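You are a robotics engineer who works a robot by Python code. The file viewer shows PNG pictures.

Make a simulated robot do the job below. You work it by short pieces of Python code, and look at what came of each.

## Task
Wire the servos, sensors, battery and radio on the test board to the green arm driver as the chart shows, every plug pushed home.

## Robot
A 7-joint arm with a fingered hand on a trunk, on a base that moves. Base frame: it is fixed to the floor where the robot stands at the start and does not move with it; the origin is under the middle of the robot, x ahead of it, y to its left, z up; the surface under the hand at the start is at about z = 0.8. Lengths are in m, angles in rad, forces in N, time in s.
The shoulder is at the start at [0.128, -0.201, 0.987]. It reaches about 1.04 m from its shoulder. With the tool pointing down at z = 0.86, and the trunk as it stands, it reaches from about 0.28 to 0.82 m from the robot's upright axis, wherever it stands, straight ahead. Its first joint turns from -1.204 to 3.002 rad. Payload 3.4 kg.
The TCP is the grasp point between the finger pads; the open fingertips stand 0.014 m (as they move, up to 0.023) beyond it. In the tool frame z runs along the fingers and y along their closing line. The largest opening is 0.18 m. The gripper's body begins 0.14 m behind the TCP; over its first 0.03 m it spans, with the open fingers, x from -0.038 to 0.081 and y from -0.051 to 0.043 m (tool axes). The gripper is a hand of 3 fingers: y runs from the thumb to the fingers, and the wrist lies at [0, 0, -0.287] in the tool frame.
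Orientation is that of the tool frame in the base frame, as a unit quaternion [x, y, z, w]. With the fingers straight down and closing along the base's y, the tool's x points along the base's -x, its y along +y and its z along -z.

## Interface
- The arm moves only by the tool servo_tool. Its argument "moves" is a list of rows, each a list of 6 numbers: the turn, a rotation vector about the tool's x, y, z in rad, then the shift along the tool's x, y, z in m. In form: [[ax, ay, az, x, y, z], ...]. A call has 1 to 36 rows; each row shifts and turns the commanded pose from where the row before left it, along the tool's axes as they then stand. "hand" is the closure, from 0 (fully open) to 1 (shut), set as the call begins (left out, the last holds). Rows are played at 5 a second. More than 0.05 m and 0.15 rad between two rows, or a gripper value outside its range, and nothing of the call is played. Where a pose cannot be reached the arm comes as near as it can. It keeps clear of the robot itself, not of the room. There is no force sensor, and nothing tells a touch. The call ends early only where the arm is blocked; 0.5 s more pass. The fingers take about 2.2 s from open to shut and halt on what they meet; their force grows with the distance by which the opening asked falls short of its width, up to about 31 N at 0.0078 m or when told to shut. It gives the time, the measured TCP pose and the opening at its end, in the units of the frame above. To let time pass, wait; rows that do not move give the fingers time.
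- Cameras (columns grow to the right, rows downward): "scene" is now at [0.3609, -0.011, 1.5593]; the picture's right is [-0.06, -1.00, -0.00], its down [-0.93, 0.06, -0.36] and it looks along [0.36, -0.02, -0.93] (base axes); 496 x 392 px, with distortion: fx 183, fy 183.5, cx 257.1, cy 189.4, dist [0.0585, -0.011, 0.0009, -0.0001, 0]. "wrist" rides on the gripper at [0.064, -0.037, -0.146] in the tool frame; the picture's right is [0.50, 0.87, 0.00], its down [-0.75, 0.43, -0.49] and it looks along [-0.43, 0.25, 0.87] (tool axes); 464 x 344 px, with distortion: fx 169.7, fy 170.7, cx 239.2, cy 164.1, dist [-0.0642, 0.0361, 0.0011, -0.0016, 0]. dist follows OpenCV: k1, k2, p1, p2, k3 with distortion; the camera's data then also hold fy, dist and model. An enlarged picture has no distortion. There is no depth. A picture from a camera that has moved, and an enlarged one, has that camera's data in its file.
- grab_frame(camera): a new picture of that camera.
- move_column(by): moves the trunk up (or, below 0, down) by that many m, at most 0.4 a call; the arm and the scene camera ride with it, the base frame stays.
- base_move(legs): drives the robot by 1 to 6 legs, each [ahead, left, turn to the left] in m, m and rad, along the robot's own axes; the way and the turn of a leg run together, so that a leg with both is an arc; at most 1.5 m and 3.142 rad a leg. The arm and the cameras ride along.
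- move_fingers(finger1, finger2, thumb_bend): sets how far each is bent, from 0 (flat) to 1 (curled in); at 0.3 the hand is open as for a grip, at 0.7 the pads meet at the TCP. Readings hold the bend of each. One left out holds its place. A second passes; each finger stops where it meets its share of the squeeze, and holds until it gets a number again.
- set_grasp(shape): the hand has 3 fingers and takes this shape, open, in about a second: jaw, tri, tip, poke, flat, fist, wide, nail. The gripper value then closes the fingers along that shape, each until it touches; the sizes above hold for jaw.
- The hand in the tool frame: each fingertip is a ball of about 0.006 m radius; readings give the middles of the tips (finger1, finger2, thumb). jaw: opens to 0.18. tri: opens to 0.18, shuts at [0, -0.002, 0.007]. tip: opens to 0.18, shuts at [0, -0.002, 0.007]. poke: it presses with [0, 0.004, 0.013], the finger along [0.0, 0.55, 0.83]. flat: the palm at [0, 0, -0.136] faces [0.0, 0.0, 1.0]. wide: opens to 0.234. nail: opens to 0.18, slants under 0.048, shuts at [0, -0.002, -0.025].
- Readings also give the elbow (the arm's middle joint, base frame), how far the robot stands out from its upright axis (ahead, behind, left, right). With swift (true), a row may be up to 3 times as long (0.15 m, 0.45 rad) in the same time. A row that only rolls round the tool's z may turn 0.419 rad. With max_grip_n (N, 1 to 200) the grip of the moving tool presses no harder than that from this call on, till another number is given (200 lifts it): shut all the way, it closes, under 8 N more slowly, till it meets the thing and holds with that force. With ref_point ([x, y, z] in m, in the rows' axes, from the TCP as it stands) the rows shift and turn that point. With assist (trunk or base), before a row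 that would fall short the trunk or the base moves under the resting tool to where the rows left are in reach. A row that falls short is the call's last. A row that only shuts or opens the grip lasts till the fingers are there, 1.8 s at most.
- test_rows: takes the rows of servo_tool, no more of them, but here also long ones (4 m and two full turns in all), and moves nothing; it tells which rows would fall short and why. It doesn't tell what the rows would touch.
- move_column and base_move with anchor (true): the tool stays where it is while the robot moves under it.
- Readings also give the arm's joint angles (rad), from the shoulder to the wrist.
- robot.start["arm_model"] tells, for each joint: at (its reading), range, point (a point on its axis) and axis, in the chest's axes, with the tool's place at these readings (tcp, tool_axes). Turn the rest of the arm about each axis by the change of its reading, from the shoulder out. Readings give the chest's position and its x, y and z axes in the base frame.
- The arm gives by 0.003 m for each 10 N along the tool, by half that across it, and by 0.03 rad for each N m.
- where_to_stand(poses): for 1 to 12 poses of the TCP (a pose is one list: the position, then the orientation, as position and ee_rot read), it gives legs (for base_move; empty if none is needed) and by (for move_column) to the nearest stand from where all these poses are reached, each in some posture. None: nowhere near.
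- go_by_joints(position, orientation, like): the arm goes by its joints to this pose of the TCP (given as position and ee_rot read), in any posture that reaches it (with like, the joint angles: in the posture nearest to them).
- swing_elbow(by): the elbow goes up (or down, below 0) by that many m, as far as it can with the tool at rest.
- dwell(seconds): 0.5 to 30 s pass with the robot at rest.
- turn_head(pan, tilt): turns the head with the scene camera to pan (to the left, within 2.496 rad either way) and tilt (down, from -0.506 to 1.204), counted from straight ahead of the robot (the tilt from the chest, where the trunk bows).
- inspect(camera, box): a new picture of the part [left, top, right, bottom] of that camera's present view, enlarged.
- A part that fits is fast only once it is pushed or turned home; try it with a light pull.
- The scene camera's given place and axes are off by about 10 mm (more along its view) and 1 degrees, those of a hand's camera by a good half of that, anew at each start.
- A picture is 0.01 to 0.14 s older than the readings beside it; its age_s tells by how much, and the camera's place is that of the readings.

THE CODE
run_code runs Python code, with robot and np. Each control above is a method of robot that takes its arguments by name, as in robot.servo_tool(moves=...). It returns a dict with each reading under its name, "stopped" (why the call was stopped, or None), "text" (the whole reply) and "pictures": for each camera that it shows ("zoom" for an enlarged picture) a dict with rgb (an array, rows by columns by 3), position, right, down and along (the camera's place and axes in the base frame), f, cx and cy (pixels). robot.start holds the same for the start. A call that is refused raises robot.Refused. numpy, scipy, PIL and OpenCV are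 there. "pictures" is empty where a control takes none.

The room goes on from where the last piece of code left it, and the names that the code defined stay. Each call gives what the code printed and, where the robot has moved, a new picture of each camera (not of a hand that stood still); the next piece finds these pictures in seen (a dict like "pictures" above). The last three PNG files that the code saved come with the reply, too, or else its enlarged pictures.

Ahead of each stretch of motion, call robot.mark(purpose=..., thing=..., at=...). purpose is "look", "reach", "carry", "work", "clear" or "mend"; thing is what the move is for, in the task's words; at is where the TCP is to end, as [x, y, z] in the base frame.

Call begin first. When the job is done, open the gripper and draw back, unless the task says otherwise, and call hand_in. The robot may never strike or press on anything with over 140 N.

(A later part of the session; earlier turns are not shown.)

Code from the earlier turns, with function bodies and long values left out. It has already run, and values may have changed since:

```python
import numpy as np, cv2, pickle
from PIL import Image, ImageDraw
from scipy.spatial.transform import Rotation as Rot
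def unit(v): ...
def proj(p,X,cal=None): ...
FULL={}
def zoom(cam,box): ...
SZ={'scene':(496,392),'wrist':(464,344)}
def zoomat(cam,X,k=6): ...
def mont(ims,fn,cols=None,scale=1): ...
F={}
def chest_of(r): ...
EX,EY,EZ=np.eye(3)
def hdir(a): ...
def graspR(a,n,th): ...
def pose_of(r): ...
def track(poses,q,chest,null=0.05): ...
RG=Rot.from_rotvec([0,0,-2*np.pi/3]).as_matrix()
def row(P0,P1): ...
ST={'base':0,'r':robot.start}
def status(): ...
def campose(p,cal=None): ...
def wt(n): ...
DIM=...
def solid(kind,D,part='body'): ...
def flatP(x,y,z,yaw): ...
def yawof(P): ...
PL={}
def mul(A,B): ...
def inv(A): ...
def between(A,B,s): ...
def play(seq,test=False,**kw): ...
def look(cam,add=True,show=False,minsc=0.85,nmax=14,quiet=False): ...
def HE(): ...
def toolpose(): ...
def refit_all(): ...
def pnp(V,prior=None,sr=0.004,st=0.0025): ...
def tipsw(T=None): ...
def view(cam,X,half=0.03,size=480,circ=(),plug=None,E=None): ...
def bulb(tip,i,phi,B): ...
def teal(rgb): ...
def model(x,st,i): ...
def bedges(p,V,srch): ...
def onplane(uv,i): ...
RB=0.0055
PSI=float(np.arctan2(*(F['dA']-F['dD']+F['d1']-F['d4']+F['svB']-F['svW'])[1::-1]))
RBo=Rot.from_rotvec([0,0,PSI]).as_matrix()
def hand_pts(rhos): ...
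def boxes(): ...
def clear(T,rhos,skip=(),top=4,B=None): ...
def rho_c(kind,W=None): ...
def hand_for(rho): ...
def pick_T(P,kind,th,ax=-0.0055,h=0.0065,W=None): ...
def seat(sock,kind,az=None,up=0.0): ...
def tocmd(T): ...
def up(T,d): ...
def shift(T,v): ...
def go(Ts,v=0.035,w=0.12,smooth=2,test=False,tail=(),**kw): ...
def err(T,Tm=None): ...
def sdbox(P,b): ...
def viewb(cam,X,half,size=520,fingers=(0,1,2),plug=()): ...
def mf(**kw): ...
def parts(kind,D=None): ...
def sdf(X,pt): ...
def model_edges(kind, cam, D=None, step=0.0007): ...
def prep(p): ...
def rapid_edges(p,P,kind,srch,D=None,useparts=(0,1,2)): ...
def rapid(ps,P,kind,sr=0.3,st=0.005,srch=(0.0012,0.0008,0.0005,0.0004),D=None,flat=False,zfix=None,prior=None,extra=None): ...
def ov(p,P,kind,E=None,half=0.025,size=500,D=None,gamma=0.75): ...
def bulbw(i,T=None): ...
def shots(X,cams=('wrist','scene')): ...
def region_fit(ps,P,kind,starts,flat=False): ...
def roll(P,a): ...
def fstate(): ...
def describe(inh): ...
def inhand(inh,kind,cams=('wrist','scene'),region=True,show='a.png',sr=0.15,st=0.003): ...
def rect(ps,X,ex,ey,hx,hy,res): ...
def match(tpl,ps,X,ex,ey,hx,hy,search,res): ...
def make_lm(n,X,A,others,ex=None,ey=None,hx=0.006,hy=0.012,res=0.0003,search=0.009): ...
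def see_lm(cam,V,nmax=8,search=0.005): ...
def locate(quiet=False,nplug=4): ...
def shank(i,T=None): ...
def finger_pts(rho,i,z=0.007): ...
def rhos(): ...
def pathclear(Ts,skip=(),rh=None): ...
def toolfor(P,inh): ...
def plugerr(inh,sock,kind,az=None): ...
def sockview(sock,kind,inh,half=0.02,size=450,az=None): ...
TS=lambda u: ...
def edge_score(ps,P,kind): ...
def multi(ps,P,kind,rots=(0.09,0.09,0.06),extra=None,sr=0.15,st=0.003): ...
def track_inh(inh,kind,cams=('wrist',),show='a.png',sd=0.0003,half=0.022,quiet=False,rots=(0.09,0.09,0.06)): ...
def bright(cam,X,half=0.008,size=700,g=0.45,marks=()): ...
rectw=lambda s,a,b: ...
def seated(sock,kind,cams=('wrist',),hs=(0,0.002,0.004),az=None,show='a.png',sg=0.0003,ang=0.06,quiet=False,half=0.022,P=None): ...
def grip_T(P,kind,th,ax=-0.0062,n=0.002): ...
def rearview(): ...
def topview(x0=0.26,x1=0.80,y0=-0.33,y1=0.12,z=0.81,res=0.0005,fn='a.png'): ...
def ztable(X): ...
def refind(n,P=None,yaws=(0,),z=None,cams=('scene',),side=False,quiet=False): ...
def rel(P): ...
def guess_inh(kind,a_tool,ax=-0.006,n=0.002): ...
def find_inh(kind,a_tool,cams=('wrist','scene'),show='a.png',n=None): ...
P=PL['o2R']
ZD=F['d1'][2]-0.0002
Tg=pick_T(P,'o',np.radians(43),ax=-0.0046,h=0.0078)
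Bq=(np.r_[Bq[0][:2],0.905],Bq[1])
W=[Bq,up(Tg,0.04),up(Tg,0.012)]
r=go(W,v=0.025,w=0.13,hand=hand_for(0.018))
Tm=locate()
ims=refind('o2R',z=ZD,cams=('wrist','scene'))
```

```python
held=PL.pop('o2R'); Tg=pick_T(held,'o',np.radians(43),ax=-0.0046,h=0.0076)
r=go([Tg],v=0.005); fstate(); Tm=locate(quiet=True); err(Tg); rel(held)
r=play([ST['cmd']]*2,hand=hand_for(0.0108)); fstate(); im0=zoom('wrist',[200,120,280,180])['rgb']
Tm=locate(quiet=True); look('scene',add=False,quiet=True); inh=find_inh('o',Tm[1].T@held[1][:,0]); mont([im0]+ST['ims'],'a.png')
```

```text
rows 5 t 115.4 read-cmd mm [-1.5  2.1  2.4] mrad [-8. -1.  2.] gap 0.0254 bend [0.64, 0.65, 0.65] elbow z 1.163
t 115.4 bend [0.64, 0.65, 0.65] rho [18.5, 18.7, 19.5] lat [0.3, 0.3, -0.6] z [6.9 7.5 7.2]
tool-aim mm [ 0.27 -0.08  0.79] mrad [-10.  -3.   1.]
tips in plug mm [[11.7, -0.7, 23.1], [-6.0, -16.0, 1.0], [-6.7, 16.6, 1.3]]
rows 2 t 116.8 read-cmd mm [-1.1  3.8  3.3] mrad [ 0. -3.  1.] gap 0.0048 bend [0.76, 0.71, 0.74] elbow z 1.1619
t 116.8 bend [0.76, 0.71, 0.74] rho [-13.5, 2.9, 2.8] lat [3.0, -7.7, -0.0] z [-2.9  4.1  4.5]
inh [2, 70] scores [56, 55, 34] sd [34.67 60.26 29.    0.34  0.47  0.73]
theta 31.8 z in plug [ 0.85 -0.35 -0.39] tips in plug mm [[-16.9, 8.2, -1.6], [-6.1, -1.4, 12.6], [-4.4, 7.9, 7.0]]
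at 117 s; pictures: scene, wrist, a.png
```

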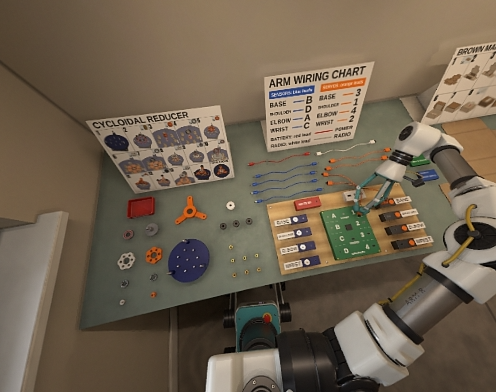

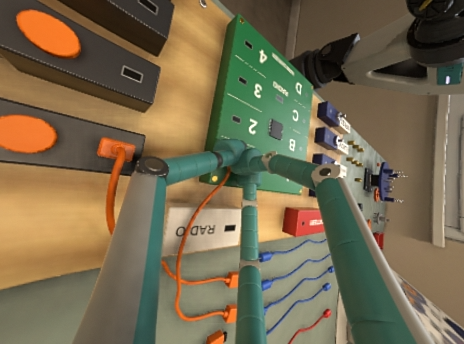

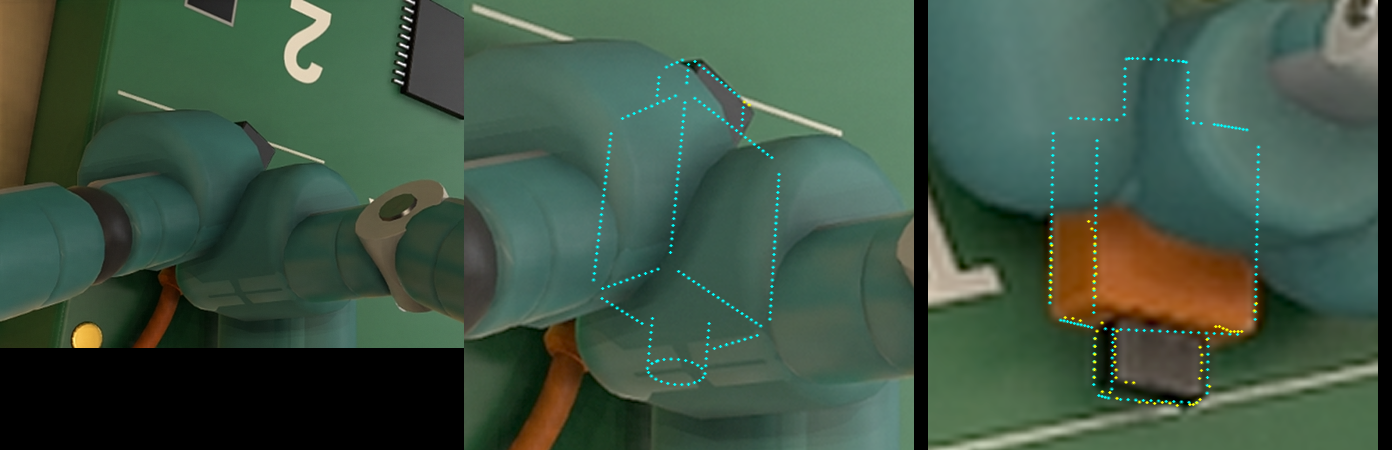

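```python
r=go([up(Tm,0.014)],v=0.008); fstate(); im0=zoom('wrist',[180,100,300,190])['rgb']
r=play([ST['cmd']],hand=hand_for(0.0178)); fstate(); Tm=locate(quiet=True); look('scene',add=False,quiet=True)
ims=refind('o2R',held,z=ZD,yaws=(0,0.2,-0.2),cams=('wrist','scene')); rel(PL['o2R']); mont([im0]+ims,'a.png')
```

```text
rows 4 t 118.3 read-cmd mm [-2.   1.6  0.7] mrad [-3. -1.  3.] gap 0.0093 bend [0.67, 0.68, 0.68] elbow z 1.168
t 118.3 bend [0.67, 0.68, 0.68] rho [11.3, 11.1, 12.0] lat [0.9, 0.4, 0.3] z [7.5 6.6 8.1]
rows 1 t 119.0 read-cmd mm [-1.8  2.   0.9] mrad [-3. -1.  3.] gap 0.0225 bend [0.65, 0.64, 0.65] elbow z 1.1646
t 119.0 bend [0.65, 0.64, 0.65] rho [18.2, 18.2, 19.2] lat [0.3, 0.7, 0.1] z [8.5 6.7 8.1]
o2R [ 0.4523 -0.057   0.8391] 2.753 [113, 117] 207 0.54
tips in plug mm [[14.1, -5.8, 34.3], [-8.3, -17.4, 14.9], [-1.8, 14.1, 14.2]]
at 119 s; pictures: scene, wrist, a.png
```

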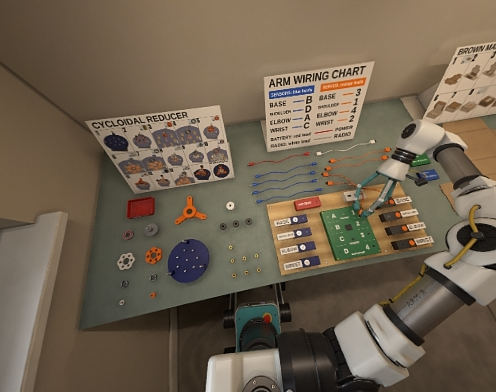

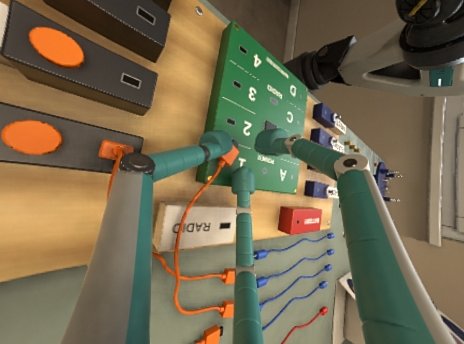

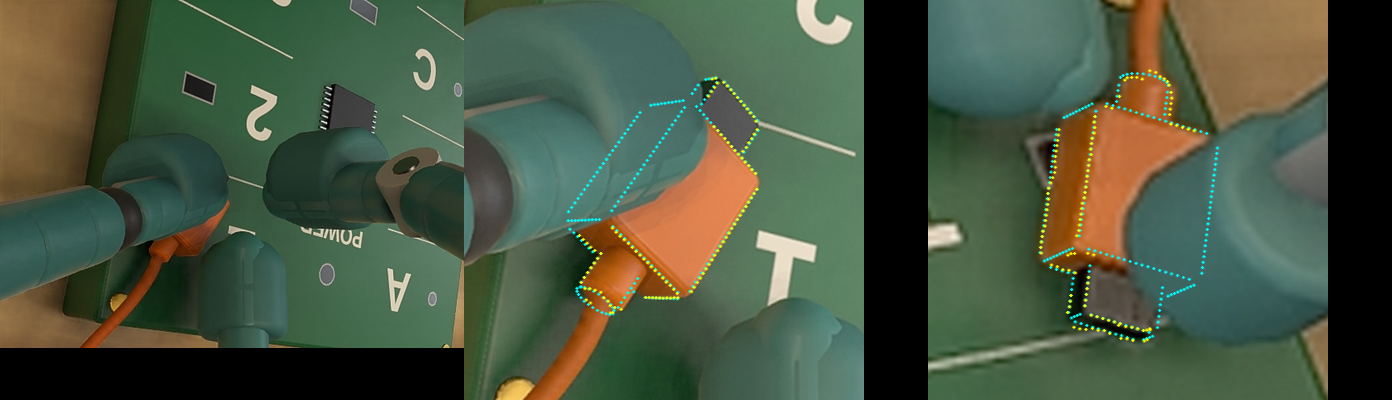

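```python
held=PL.pop('o2R'); Ph=flatP(*held[0],yawof(held)-0.04); Tg=pick_T(Ph,'o',np.radians(43),ax=-0.0042,h=0.0078); print(clear(Tg,[0.0185]*3),go([up(Tg,0.008),Tg],test=True))
r=go([up(Tg,0.009),Tg],v=0.005,w=0.06); fstate(); Tm=locate(quiet=True); err(Tg); rel(held); print(r['joint angles'])
mont([view('wrist',held[0],0.03,400,[(X,RB) for X in tipsw()],[(held,'o')])],'a.png')
```

```text
[(0.1, 'driver', 'f2.47'), (7.7, 'cab_svB', 'th.30'), (9.8, 'in_svB', 'th.27'), (14.3, 'radio', 'f2.50')] every row is in reach
rows 6 t 120.5 read-cmd mm [-1.2  1.7  2.7] mrad [-3. -1.  3.] gap 0.0226 bend [0.65, 0.64, 0.65] elbow z 1.1619
t 120.5 bend [0.65, 0.64, 0.65] rho [18.2, 18.2, 19.2] lat [0.3, 0.7, 0.1] z [8.5 6.7 8.1]
tool-aim mm [ 0.05 -0.4   1.04] mrad [-0.  0.  0.]
tips in plug mm [[14.0, -0.4, 21.8], [-6.7, -14.8, 2.5], [-4.2, 17.2, 1.6]]
[-0.431, 2.443, -0.028, 1.061, -0.428, 1.99, 1.115]
at 121 s; pictures: scene, wrist, a.png
```

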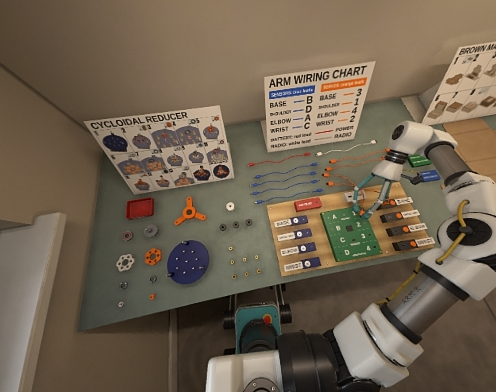

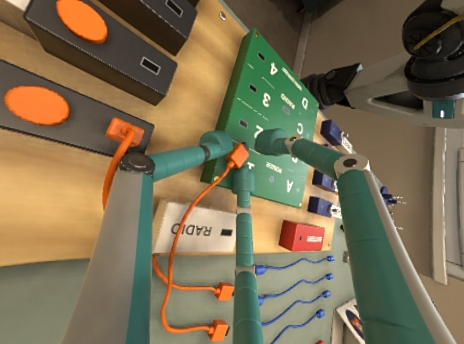

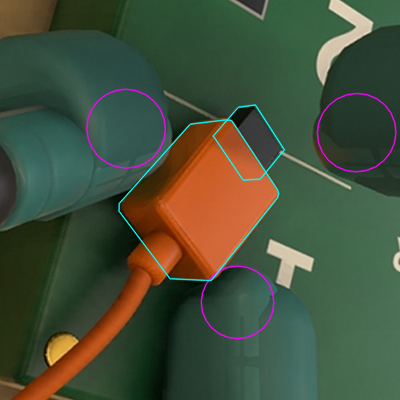

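```python
import os
s=open('lib.py').read(); i=s.find('def edges(')
j=s.find('def region_fit'); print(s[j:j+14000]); print(status())
```

```text
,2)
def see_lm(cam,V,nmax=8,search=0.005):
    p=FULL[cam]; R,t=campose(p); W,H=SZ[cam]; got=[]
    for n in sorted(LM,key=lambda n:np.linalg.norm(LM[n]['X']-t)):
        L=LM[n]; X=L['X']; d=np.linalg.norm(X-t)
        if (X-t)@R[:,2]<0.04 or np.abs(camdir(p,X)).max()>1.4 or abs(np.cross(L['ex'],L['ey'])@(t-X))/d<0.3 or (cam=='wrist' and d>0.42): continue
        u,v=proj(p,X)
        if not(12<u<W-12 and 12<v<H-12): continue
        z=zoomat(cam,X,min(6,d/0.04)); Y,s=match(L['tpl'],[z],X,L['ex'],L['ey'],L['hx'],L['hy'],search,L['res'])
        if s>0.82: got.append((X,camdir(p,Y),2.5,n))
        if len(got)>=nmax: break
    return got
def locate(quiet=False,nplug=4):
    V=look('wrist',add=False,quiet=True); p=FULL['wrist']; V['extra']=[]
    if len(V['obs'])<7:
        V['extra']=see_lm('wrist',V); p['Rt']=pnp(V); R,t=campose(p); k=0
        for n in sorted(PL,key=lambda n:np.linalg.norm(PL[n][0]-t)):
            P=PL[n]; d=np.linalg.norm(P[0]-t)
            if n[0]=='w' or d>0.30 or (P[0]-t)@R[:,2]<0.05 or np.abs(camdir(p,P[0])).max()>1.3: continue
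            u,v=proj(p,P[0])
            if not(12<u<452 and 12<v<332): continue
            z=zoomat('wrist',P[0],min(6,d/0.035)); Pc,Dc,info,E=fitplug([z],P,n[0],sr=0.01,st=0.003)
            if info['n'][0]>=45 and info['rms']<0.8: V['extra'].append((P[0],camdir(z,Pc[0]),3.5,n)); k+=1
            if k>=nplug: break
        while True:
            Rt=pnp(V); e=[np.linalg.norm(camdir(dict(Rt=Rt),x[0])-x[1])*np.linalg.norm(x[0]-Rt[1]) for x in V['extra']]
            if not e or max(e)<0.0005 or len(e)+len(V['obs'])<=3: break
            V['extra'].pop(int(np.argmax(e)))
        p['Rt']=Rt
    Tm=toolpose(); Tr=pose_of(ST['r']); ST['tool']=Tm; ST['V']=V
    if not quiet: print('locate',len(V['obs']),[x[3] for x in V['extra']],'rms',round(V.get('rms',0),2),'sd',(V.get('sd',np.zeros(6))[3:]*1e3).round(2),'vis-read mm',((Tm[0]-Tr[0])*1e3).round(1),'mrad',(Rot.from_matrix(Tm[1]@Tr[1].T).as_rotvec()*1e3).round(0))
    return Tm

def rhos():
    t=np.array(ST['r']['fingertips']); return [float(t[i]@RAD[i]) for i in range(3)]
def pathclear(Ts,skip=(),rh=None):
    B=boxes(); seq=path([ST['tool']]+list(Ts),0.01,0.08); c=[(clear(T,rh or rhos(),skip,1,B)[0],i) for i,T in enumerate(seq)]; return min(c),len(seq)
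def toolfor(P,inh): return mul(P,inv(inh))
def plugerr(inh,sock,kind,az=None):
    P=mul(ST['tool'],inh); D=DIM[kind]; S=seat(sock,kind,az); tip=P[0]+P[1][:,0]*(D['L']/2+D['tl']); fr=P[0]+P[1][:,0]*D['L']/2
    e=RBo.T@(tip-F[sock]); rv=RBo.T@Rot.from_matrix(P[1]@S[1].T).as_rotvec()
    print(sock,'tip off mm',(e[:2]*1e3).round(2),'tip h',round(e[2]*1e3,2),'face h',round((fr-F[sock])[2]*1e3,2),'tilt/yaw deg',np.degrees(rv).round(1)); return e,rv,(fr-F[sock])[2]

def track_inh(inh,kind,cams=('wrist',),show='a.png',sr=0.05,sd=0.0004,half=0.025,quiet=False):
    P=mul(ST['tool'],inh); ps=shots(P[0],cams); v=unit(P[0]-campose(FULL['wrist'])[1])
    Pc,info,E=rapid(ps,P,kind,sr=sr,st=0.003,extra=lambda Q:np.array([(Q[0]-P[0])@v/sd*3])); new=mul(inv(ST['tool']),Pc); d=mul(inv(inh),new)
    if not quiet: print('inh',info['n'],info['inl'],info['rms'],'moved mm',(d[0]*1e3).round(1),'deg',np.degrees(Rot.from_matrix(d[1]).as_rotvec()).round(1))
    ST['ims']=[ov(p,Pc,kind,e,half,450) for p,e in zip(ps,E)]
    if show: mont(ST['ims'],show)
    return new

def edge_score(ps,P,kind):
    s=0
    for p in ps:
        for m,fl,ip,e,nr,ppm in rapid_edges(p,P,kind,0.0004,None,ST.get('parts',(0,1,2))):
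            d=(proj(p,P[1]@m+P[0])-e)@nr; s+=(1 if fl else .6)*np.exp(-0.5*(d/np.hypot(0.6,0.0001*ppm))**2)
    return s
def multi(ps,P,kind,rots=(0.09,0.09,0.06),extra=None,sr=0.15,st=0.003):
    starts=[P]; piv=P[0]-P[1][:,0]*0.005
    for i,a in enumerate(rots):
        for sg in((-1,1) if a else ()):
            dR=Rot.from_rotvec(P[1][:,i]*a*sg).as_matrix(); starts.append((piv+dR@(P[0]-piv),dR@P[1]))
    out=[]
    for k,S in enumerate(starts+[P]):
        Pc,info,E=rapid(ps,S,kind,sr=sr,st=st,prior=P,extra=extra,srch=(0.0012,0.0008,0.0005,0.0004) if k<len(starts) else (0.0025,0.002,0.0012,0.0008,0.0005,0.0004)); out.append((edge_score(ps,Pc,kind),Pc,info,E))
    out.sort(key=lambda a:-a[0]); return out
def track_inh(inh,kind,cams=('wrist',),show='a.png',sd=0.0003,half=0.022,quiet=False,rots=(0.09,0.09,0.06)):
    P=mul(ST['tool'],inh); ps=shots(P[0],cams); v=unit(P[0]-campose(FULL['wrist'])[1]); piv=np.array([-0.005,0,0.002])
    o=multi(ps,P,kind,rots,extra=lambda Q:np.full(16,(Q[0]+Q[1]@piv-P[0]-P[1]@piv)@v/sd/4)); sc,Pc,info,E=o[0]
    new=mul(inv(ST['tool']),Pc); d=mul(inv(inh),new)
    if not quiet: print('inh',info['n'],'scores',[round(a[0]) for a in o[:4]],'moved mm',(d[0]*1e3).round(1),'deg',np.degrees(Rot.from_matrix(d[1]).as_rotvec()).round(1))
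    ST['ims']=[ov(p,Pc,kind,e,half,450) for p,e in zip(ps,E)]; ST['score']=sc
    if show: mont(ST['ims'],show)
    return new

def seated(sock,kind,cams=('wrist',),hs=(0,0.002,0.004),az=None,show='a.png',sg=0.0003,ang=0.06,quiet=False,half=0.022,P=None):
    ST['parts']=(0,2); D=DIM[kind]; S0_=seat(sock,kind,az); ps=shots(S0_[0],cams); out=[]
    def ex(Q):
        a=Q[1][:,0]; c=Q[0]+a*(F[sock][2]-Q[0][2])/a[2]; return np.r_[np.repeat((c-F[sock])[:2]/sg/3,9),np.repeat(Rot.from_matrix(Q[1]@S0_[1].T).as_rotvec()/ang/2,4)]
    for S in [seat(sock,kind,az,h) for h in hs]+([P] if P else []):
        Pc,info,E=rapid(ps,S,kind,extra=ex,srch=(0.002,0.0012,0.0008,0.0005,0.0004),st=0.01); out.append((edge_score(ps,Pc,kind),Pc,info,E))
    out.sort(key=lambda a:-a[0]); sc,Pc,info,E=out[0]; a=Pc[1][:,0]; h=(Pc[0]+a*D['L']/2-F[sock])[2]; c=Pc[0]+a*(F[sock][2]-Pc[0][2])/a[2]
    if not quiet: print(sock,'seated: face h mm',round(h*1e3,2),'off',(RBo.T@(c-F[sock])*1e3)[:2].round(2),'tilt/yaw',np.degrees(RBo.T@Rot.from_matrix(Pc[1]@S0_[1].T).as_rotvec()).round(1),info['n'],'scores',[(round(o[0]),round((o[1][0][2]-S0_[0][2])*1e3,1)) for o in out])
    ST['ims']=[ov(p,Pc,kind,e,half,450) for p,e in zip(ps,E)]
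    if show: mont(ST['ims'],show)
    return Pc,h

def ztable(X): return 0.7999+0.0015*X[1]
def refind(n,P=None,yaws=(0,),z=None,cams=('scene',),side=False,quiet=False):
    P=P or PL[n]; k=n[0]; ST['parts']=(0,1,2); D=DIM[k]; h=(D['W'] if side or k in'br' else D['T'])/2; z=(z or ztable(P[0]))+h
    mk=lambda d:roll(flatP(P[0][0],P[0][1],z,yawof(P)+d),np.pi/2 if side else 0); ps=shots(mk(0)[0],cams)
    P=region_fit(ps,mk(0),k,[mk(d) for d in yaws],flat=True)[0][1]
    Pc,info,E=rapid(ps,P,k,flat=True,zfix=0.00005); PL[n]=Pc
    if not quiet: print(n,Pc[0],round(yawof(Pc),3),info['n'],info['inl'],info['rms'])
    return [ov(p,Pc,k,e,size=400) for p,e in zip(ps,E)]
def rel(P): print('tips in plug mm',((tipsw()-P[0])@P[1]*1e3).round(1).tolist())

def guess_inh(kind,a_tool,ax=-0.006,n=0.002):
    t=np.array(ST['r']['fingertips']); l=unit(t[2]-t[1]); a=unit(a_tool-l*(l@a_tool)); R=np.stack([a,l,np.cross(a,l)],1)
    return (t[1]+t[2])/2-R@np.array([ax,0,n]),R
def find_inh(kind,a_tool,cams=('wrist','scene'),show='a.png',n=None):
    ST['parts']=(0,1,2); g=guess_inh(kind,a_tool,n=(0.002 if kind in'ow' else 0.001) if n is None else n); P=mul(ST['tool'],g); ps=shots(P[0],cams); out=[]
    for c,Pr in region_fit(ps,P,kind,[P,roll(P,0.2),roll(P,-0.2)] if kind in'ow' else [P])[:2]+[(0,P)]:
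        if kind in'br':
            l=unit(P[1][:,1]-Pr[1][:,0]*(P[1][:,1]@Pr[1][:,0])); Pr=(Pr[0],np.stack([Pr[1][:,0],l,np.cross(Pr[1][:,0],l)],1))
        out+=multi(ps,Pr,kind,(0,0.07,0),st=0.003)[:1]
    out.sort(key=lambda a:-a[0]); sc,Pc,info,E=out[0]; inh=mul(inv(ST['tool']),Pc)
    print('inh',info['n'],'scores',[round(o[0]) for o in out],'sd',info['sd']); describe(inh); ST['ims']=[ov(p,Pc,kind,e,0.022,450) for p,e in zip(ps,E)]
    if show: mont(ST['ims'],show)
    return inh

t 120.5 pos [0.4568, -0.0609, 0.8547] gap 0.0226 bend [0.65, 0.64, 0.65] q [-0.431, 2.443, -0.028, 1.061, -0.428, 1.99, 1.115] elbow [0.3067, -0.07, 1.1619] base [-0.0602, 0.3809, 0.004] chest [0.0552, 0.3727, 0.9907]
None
at 121 s; pictures: none, as the robot has not moved
```

```python
locate(); look('scene',add=False,quiet=True)
print(ST['r']['text'])
mont([view('wrist',held[0],0.04,560,plug=[(held,'o')]),view('scene',held[0],0.06,560)],'a.png')
Image.fromarray(FULL['scene']['rgb']).resize((992,784),Image.BICUBIC).save('b.png')
```

```text
locate 16 [] rms 0.58 sd [0.08 0.06 0.07] vis-read mm [-0.7  1.8 -1.4] mrad [ 1. -0. -1.]
clock: 120.5
position: [0.4568, -0.0609, 0.8547]
ee_rot: [-0.044, 0.916, 0.182, -0.355]
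finger_gap: 0.0226
shape: jaw
bend: [0.65, 0.64, 0.65]
fingertips: [[0.0156, 0.0093, 0.0085], [-0.0161, 0.0085, 0.0067], [0.0001, -0.0192, 0.0081]]
joint angles: [-0.431, 2.443, -0.028, 1.061, -0.428, 1.99, 1.115]
elbow: [0.3067, -0.07, 1.1619]
joints allow a turn about the tool's z of: [1.92, -4.014]
trunk travel left (down, up): [-0.1, 0.442]
robot x, y, heading: [-0.0602, 0.3809, 0.004]
stands out: [0.768, 0.268, 0.252, 0.643]
chest position: [0.0552, 0.3727, 0.9907]
chest axes: [[0.9273, 0.0079, -0.3742], [-0.0062, 1.0, 0.0056], [0.3742, -0.0028, 0.9273]]
head pan, tilt: [-0.063, 1.201]
at 121 s; pictures: a.png, b.png
```

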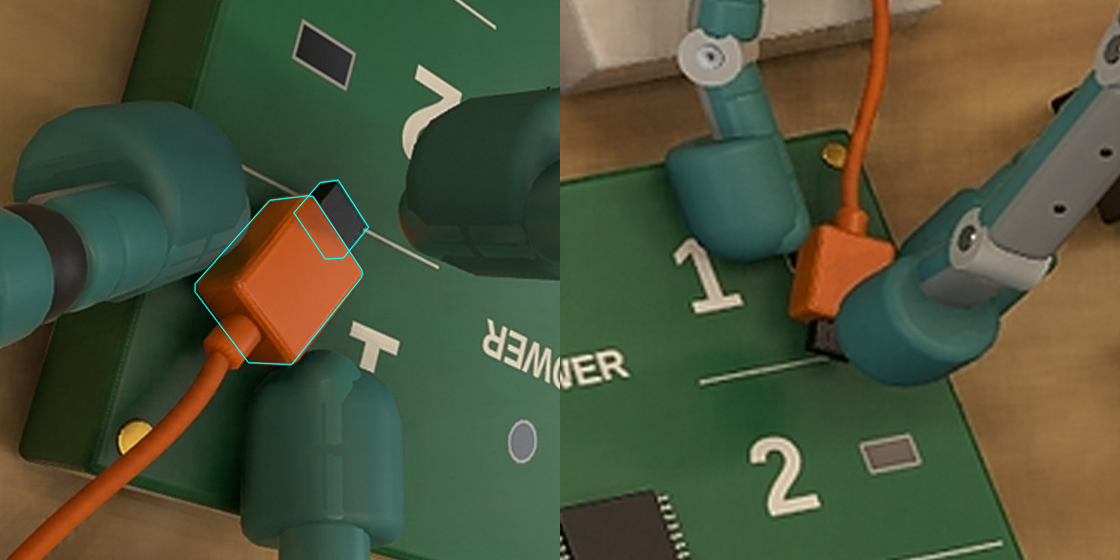

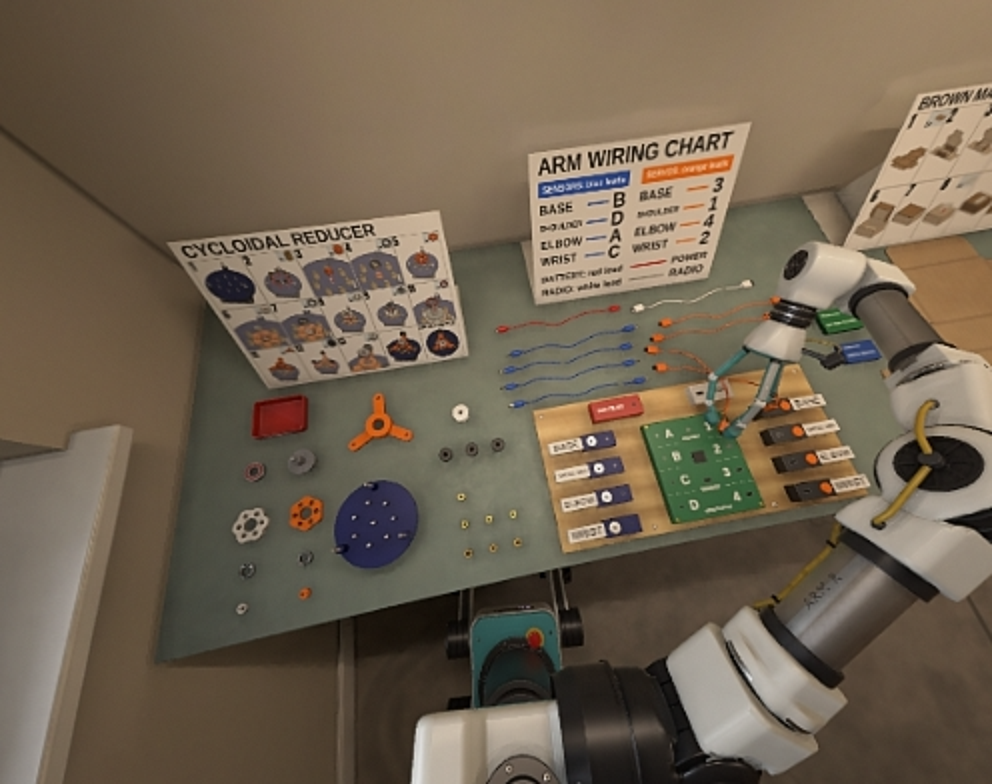

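```python
mf(finger1=0.678,finger2=0.70,thumb_bend=0.662)
locate(); look('scene',add=False,quiet=True); rel(held)
inh=find_inh('o',ST['tool'][1].T@held[1][:,0])
```

```text
t 121.6 bend [0.67, 0.71, 0.64] rho [13.3, 0.7, 21.1] lat [-0.9, -3.0, -0.4] z [8.3 6.6 7.6]
locate 15 [] rms 0.57 sd [0.08 0.06 0.07] vis-read mm [-2.6  1.4  0. ] mrad [ 0. -1. -2.]
tips in plug mm [[11.2, 0.8, 18.6], [2.3, -1.8, 11.5], [-4.9, 18.6, 1.1]]
inh [113, 13] scores [91, 84, 84] sd [11.29  4.29  3.49  0.06  0.09  0.13]
theta 42.6 z in plug [ 0.74  0.01 -0.68] tips in plug mm [[1.4, -14.4, 13.2], [-7.2, -10.4, 6.5], [-5.9, 13.6, 6.6]]
at 122 s; pictures: scene, wrist, a.png
```

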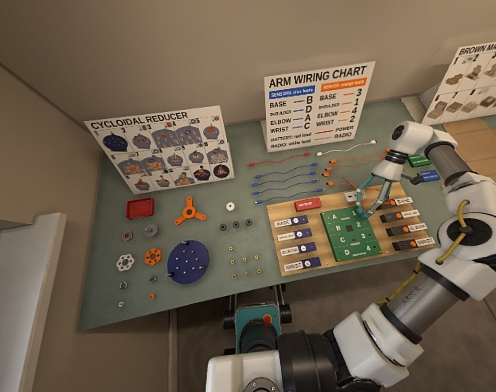

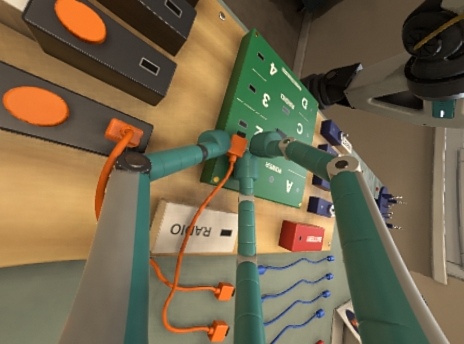

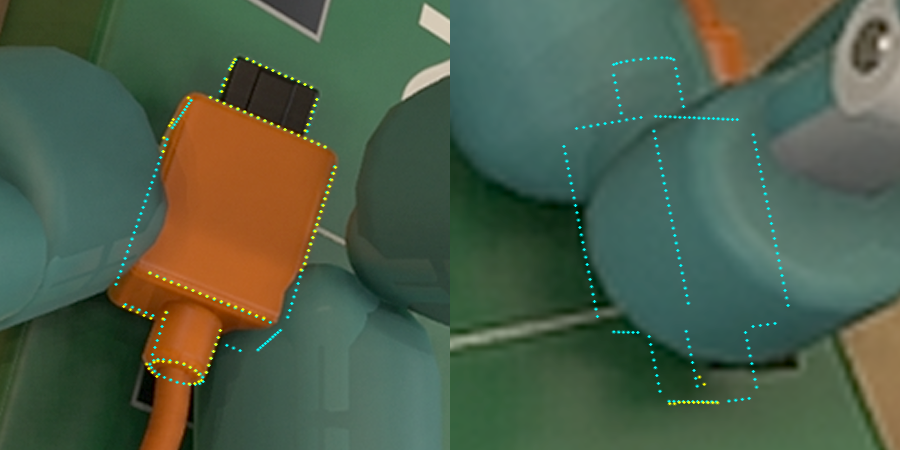

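```python
ST['parts']=(0,1,2)
i2=track_inh(inh,'o',('wrist',),sd=0.003,show=None); describe(i2)
P=mul(ST['tool'],i2); print(P, 'lowest', ((solid('o',DIM['o'])@P[1].T+P[0])[:,2].min()-ZD)*1e3, (tipsw()[:,2]-ZD)*1e3)
tp=tipsw(); print('pinch dist',np.linalg.norm(tp[1]-tp[2]))
mont(ST['ims']+[view('wrist',P[0],0.03,450,circ=[(t,0.0055) for t in tp]),view('scene',P[0],0.04,450,circ=[(t,0.0055) for t in tp],plug=[(P,'o')])],'a.png')
```

```text
inh [113] scores [82, 82, 82, 81] moved mm [-1.7  0.7  3.2] deg [-0.8  2.  -0.5]
theta 40.7 z in plug [ 0.76  0.02 -0.65] tips in plug mm [[2.8, -15.2, 9.9], [-5.6, -11.1, 2.9], [-4.5, 12.9, 3.4]]
(array([ 0.4457, -0.0628,  0.8425]), array([[-0.9911,  0.0096, -0.1328],
       [ 0.0499, -0.8979, -0.4374],
       [-0.1235, -0.4401,  0.8894]])) lowest -0.23455068900524179 [23.5392 16.5724  6.3079]
pinch dist 0.02405597638841542
at 122 s; pictures: a.png
```

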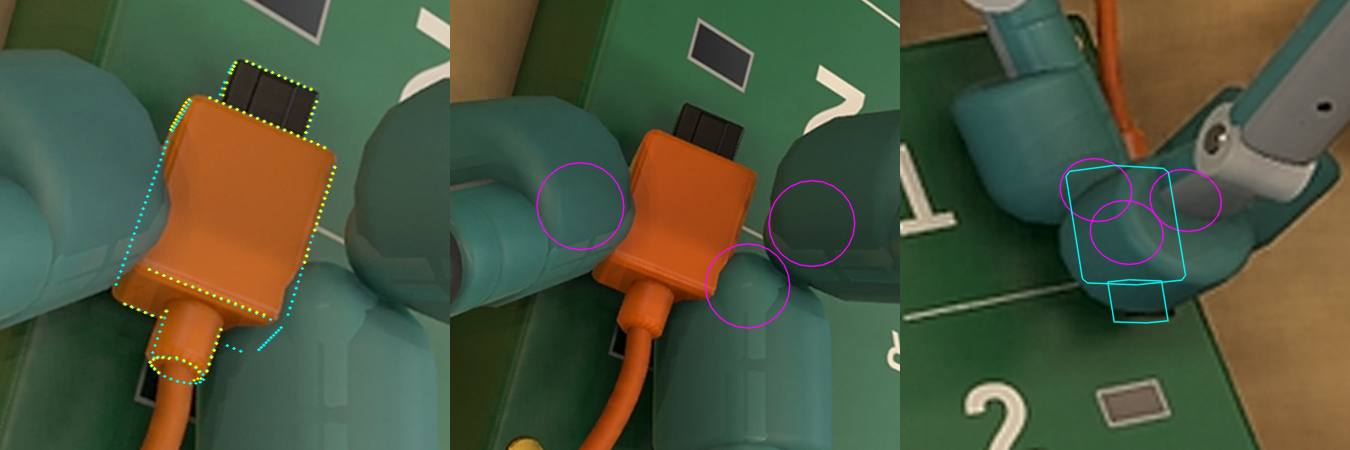

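```python
inh=i2
def carry_path(inh,sock,kind,az=None,h=0.012,lift=0.035,mid=0.02):
    P0=mul(ST['tool'],inh); S=seat(sock,kind,az,DIM[kind]['tl']+h)
    A=up(P0,lift); Bp=up(S,mid); M=between(A,Bp,0.5); M=(M[0]+[0,0,0.01],M[1])
    return [toolfor(P,inh) for P in (up(P0,0.012),between(A,Bp,0.08),M,between(A,Bp,0.95),S)]
Ts=carry_path(inh,'d1','o',h=0.006)
for T in Ts: print(T[0],T[1][:,2].round(2),clear(T,rhos(),top=3))
print(pathclear(Ts[1:])); print(go(Ts,v=0.03,w=0.13,test=True))
Tend=toolfor(seat('d1','o',None,0.0),inh); print(clear(Tend,rhos(),top=5)); print((tipsw(Tend)[:,2]-ZD)*1e3)
o=track([pose_of(ST['r'])]+Ts,ST['r']['joint angles'],chest_of(ST['r']))
for q,e,em,pts in o: print(q.round(2),round(em*1e3,1),pts[3].round(3),pts[5].round(3))
```

```text
[ 0.4556 -0.0589  0.8655] [-0.67  0.3  -0.68] [(7.6, 'cab_svB', 'th.29'), (13.0, 'driver', 'th.0'), (18.6, 'in_svB', 'th.23')]
[ 0.4555 -0.0582  0.8895] [-0.58  0.3  -0.76] [(26.1, 'cab_svB', 'th.24'), (36.7, 'driver', 'th.0'), (43.3, 'in_svB', 'th.18')]
[ 0.4536 -0.0538  0.9018] [-0.01  0.22 -0.97] [(50.2, 'driver', 'th.0'), (53.5, 'cab_svB', 'th.50'), (60.4, 'in_svB', 'th.50')]
[ 0.4519 -0.0483  0.8888] [ 0.59  0.07 -0.8 ] [(35.7, 'driver', 'f1.47'), (60.0, 'board', 'f1.47'), (61.5, 'cab_svB', 'th.50')]
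[ 0.4519 -0.0476  0.8682] [ 0.65  0.05 -0.76] [(13.6, 'driver', 'f1.47'), (37.9, 'board', 'f1.47'), (47.9, 'table', 'f1.47')]
(((5.3, 'driver', 'th.0'), 0), 24)
every row is in reach
[(0.6, 'driver', 'f1.47'), (24.9, 'board', 'f1.47'), (34.9, 'table', 'f1.47'), (46.6, 'radio', 'f2.0'), (46.8, 'servoS', 'th.50')]
[ 7.3076 15.6653 14.5887]
[-0.44  2.44 -0.02  1.03 -0.43  2.01  1.11] 2.9 [ 0.309 -0.07   1.162] [ 0.647 -0.146  1.061]
[-0.29  2.41 -0.02  1.12 -0.46  1.95  1.17] 0.0 [ 0.276 -0.08   1.187] [ 0.621 -0.144  1.108]
[ 0.4   2.16 -0.15  1.63 -0.75  1.46  1.46] 0.0 [ 0.1   -0.145  1.196] [ 0.458 -0.118  1.182]
[ 1.27  2.17 -0.79  2.17 -1.18  0.88  1.71] 0.0 [-0.065 -0.155  1.126] [ 0.281 -0.069  1.119]
[ 1.33  2.19 -0.9   2.24 -1.29  0.75  1.75] 0.0 [-0.079 -0.153  1.118] [ 0.265 -0.063  1.086]
at 122 s; pictures: scene, wrist
```

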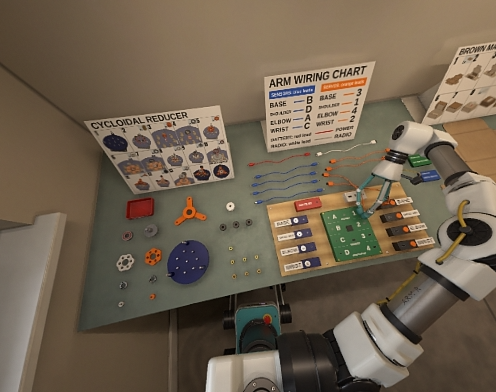

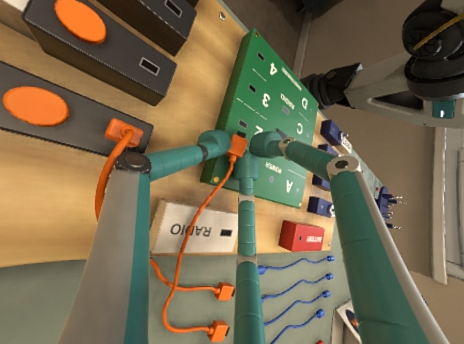

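```python
robot.mark(purpose='carry',thing='orange servo lead plug to driver socket 1',at=[float(x) for x in Ts[-1][0]])
go(Ts,v=0.025,w=0.12); fstate()
locate(); look('scene',add=False,quiet=True); ST['parts']=(0,1,2)
inh=track_inh(inh,'o',('wrist','scene'),sd=0.001); describe(inh); plugerr(inh,'d1','o');
```

```text
rows 15 t 125.6 read-cmd mm [-3.2  2.1  0.4] mrad [-2.  3.  0.] gap 0.0153 bend [0.67, 0.72, 0.64] elbow z 1.1731
t 125.6 bend [0.67, 0.72, 0.64] rho [13.3, 1.0, 22.3] lat [-0.9, -1.8, -0.3] z [8.3 4.5 8. ]
locate 5 ['svlB'] rms 0.59 sd [0.1  0.11 0.12] vis-read mm [ 2.1  0.7 -0.7] mrad [ 0. -3.  0.]
inh [111, 0] scores [75, 74, 74, 73] moved mm [0.3 1.3 0.9] deg [-4.9 -2.5 -2.6]
theta 43.4 z in plug [ 0.73  0.11 -0.68] tips in plug mm [[3.6, -17.0, 7.5], [-7.3, -12.1, 2.2], [-4.8, 12.3, 3.8]]
d1 tip off mm [-0.48 -1.48] tip h 3.85 face h 10.84 tilt/yaw deg [2.6 2.6 5. ]
at 126 s; pictures: scene, wrist, a.png
```

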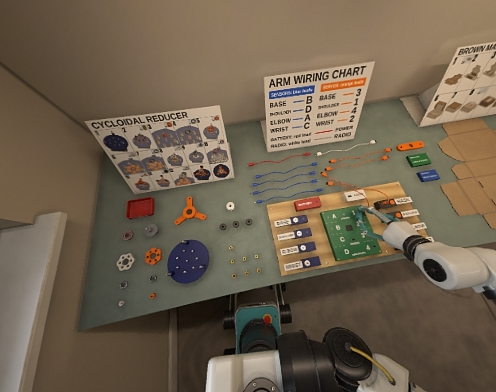

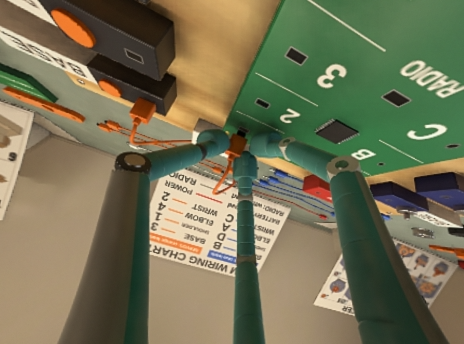

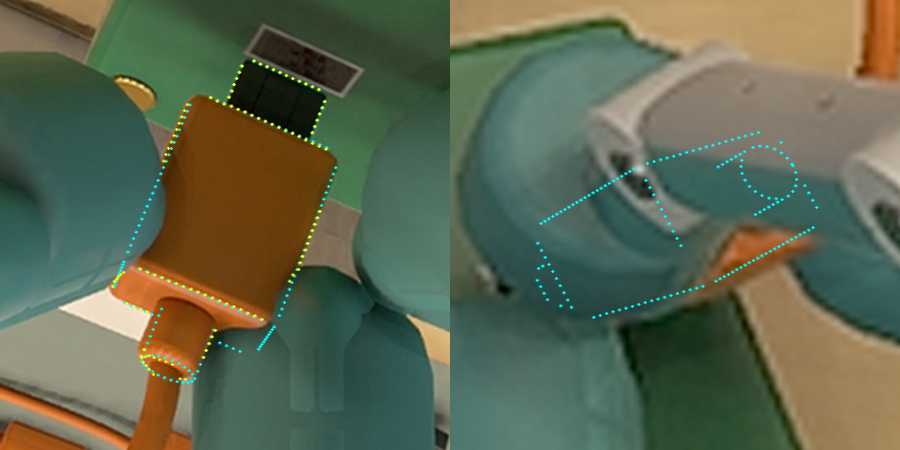

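```python
def wire(cam,P,kind,half=0.018,size=700,extra=(),gain=1.0):
    X=P[0]; R,t=campose(FULL[cam]); d=(X-t)@R[:,2]; k=float(np.clip(SZ[cam][1]/(2.1*half/d*FULL[cam]['f']),1,6)); p=zoomat(cam,X,k)
    ppm=p['f']/d; c=proj(p,X); k=size/(2*half*ppm); M=np.array([[k,0,size/2-k*c[0]],[0,k,size/2-k*c[1]]])
    im=cv2.warpAffine(np.ascontiguousarray(p['rgb']),M,(size,size),flags=cv2.INTER_CUBIC); im=np.clip(im.astype(float)*gain,0,255).astype(np.uint8)
    T=lambda Y:np.round((np.atleast_2d(proj(p,Y))@M[:,:2].T+M[:,2])*16).astype(np.int32)
    for Q,col in [(P,(0,255,255))]+list(extra):
      for kk,x0,x1,w,tt,_ in parts(kind):
        cs=[(w,tt),(-w,tt),(-w,-tt),(w,-tt)] if kk=='box' else [(w*np.cos(a),tt*np.sin(a)) for a in np.arange(16)*np.pi/8]
        rings=[np.array([(x,y,z) for y,z in cs])@Q[1].T+Q[0] for x in(x0,x1)]
        for r_ in rings: cv2.polylines(im,[T(r_)],True,col,1,cv2.LINE_AA,4)
        if kk=='box':
            for a,b in zip(*rings): cv2.polylines(im,[T(np.array([a,b]))],False,col,1,cv2.LINE_AA,4)
    return im
P=mul(ST['tool'],inh); print('view dir',RBo.T@unit(P[0]-campose(FULL['wrist'])[1]),RBo.T@unit(P[0]-campose(FULL['scene'])[1]))
mont([wire('scene',P,'o',0.022,gain=1.3),wire('wrist',P,'o',0.022,gain=1.5)],'a.png')
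```

```text
view dir [ 0.8804  0.1351 -0.4545] [ 0.132 -0.531 -0.837]
at 126 s; pictures: a.png
```

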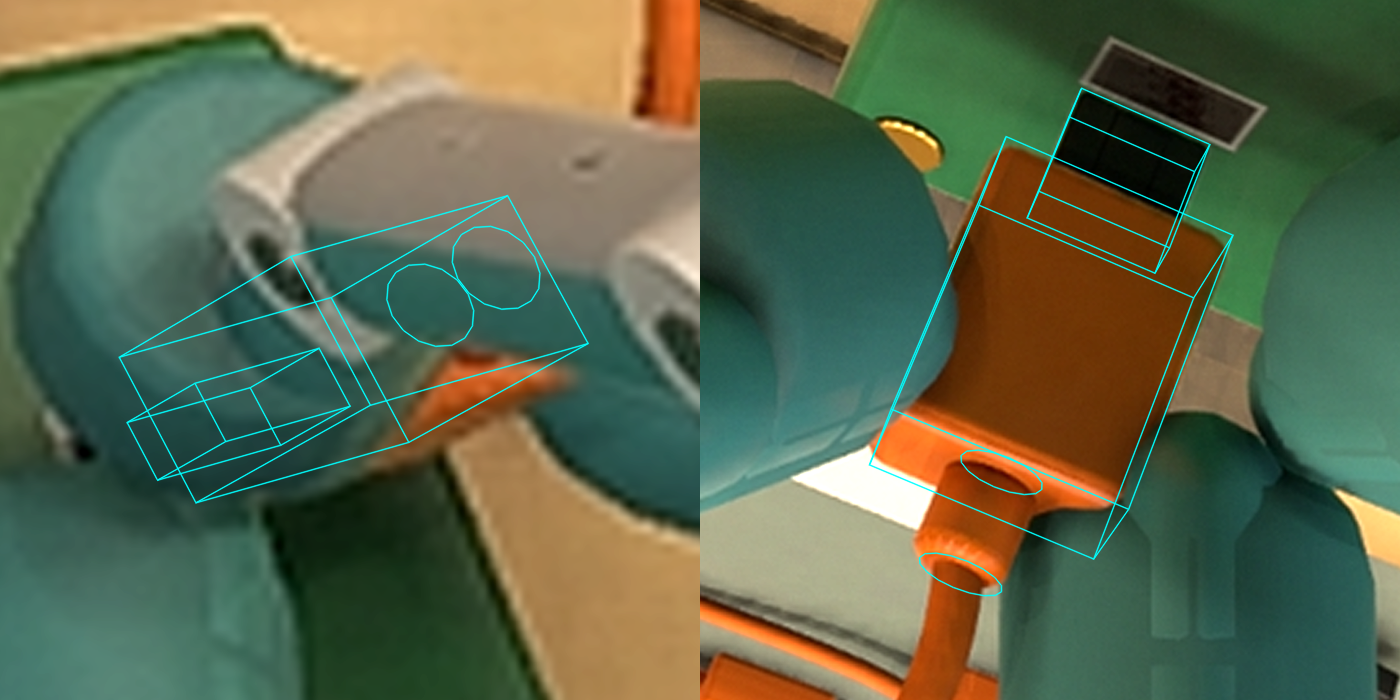

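```python
def depth_scan(inh,kind,rng=0.004,show=True):
    # slide the plug along the wrist camera's ray and score the outline seen by the head camera
    P=mul(ST['tool'],inh); v=unit(P[0]-campose(FULL['wrist'])[1]); p=shots(P[0],('scene',))[0]; p.pop('occ',None); out=[]
    for d in np.arange(-rng,rng+1e-6,0.00025):
        Q=(P[0]+v*d,P[1]); sc=0
        for m,fl,ip,e,nr,ppm in rapid_edges(p,Q,kind,0.0004,None,(0,2)):
            if fl: sc+=np.exp(-0.5*((proj(p,Q[1]@m+Q[0])-e)@nr/0.6)**2)
        out.append((round(d*1e3,2),round(sc,1)))
    print([o for o in out if o[1]>0.5]); return out,v
V=look('scene',add=False); print({k:v.round(2) for k,v in V['dev'].items()})
o,v=depth_scan(inh,'o')
```

```text
scene 16 feat; pnp rms 0.23 d [ 0.6  0.6 -0.4 -0.7  0.8 -0.3]
{'snE': array([ 0.24, -0.33]), 'snW': array([ 0.24, -0.3 ]), 'snS': array([ 0.32, -0.31]), 'snB': array([ 0.26, -0.25]), 'dC': array([ 0.25, -0.35]), 'dD': array([ 0.23, -0.35]), 'dB': array([ 0.27, -0.38]), 'bat': array([ 0.29, -0.27]), 'dA': array([ 0.24, -0.3 ]), 'dR': array([ 0.19, -0.21]), 'dP': array([ 0.19, -0.26]), 'd4': array([ 0.19, -0.22]), 'rad': array([ 0.16, -0.23]), 'g1': array([ 0.34, -0.33]), 'discS': array([ 0.2 , -0.45]), 'discB': array([ 0.14, -0.33])}
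[(np.float64(-2.75), np.float64(1.4)), (np.float64(-2.5), np.float64(3.3)), (np.float64(-2.25), np.float64(6.3)), (np.float64(-2.0), np.float64(9.1)), (np.float64(-1.75), np.float64(11.9)), (np.float64(-1.5), np.float64(11.9)), (np.float64(-1.25), np.float64(10.0)), (np.float64(-1.0), np.float64(6.4)), (np.float64(-0.75), np.float64(6.1)), (np.float64(-0.5), np.float64(6.0)), (np.float64(-0.25), np.float64(6.3)), (np.float64(0.0), np.float64(6.5)), (np.float64(0.25), np.float64(5.3)), (np.float64(0.5), np.float64(2.4)), (np.float64(0.75), np.float64(0.9))]
at 126 s; pictures: 2069_zoom.png, 2070_zoom.png, 2071_zoom.png
```

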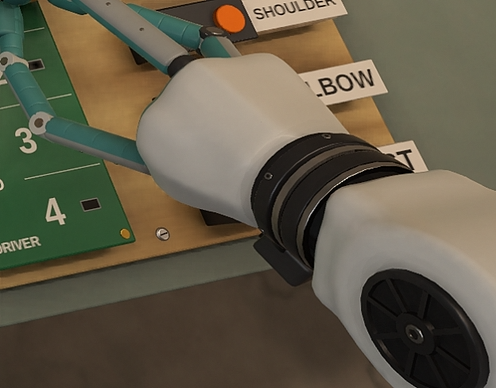

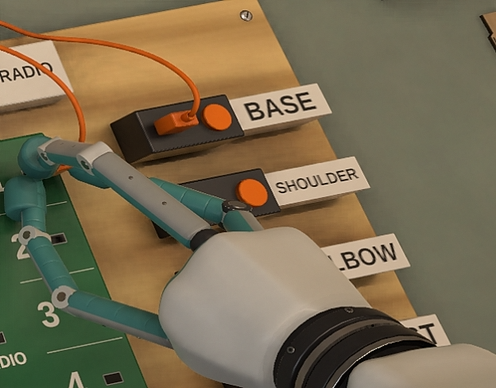

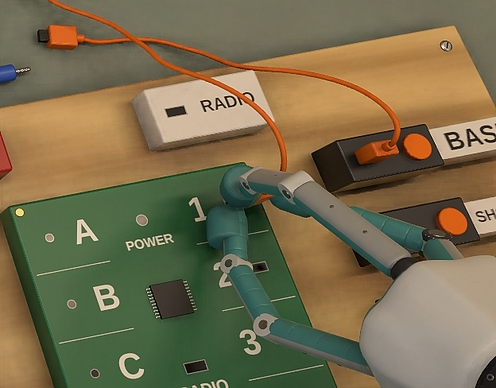

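```python
def track2(inh,kind,show='a.png',sd=0.002,half=0.022,ds=(-0.0015,0,0.0015),rots=(0.06,0.06,0),occ=False,quiet=False,cams=('wrist','scene')):
    P=mul(ST['tool'],inh); ps=shots(P[0],cams); v=unit(P[0]-campose(FULL['wrist'])[1]); piv=np.array([-0.005,0,0.002])
    if not occ:
        for p in ps: p.pop('occ',None)
    ex=lambda Q:np.full(16,(Q[0]+Q[1]@piv-P[0]-P[1]@piv)@v/sd/4); o=[]
    for d in ds: o+=multi(ps,(P[0]+v*d,P[1]),kind,rots if d==0 else (0,0,0),extra=ex)
    o.sort(key=lambda a:-a[0]); sc,Pc,info,E=o[0]; new=mul(inv(ST['tool']),Pc); d=mul(inv(inh),new)
    if not quiet: print('inh',info['n'],'scores',[(round(a[0]),round((a[1][0]-P[0])@v*1e3,1)) for a in o[:6]],'moved mm',(d[0]*1e3).round(1),'deg',np.degrees(Rot.from_matrix(d[1]).as_rotvec()).round(1))
    ST['ims']=[ov(p,Pc,kind,e,half,450) for p,e in zip(ps,E)]; ST['score']=sc
    if show: mont(ST['ims'],show)
    return new
i2=track2(inh,'o'); describe(i2); plugerr(i2,'d1','o');
```

```text
inh [117, 14] scores [(79, np.float64(-1.6)), (79, np.float64(-1.6)), (78, np.float64(-1.5)), (78, np.float64(-1.5)), (77, np.float64(-1.4)), (76, np.float64(-1.2))] moved mm [-0.7  0.2  1.5] deg [-0.2  0.9 -0.9]
theta 42.7 z in plug [ 0.74  0.13 -0.67] tips in plug mm [[4.5, -17.2, 6.1], [-6.5, -12.5, 0.6], [-4.3, 12.0, 2.3]]
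d1 tip off mm [-1.64 -1.59] tip h 4.6 face h 11.58 tilt/yaw deg [3.5 1.8 5.1]
at 126 s; pictures: a.png
```

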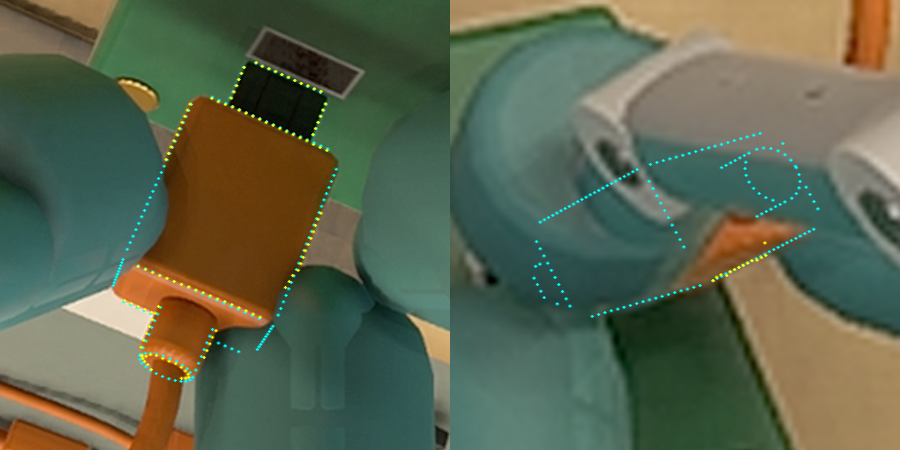

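```python
inh=i2
T1=toolfor(seat('d1','o',None,0.007+0.0012),inh)
go([T1],v=0.01,w=0.06)
locate(); look('scene',add=False,quiet=True); err(T1)
inh=track2(inh,'o',sd=0.0005); describe(inh); plugerr(inh,'d1','o');
```

```text
rows 4 t 126.8 read-cmd mm [-2.   0.9  0.9] mrad [-4. -0.  3.] gap 0.0153 bend [0.67, 0.72, 0.64] elbow z 1.2091
locate 4 ['svlB'] rms 0.4 sd [0.16 0.13 0.18] vis-read mm [ 0.8  1.2 -0.9] mrad [ 2. -4.  0.]
tool-aim mm [-0.13 -0.7   0.35] mrad [-0. -5.  3.]
inh [121, 13] scores [(87, np.float64(-0.1)), (86, np.float64(-0.1)), (85, np.float64(-0.1)), (85, np.float64(-0.1)), (84, np.float64(-0.1)), (84, np.float64(-0.1))] moved mm [-0.1  0.1  0.1] deg [ 0.3  0.9 -0.1]
theta 41.9 z in plug [ 0.74  0.12 -0.66] tips in plug mm [[4.5, -17.2, 6.2], [-6.6, -11.6, 0.3], [-4.3, 12.0, 2.1]]
d1 tip off mm [ 0.13 -0.74] tip h 1.63 face h 8.63 tilt/yaw deg [ 0.1 -1.1 -0.2]
at 127 s; pictures: scene, wrist, a.png
```

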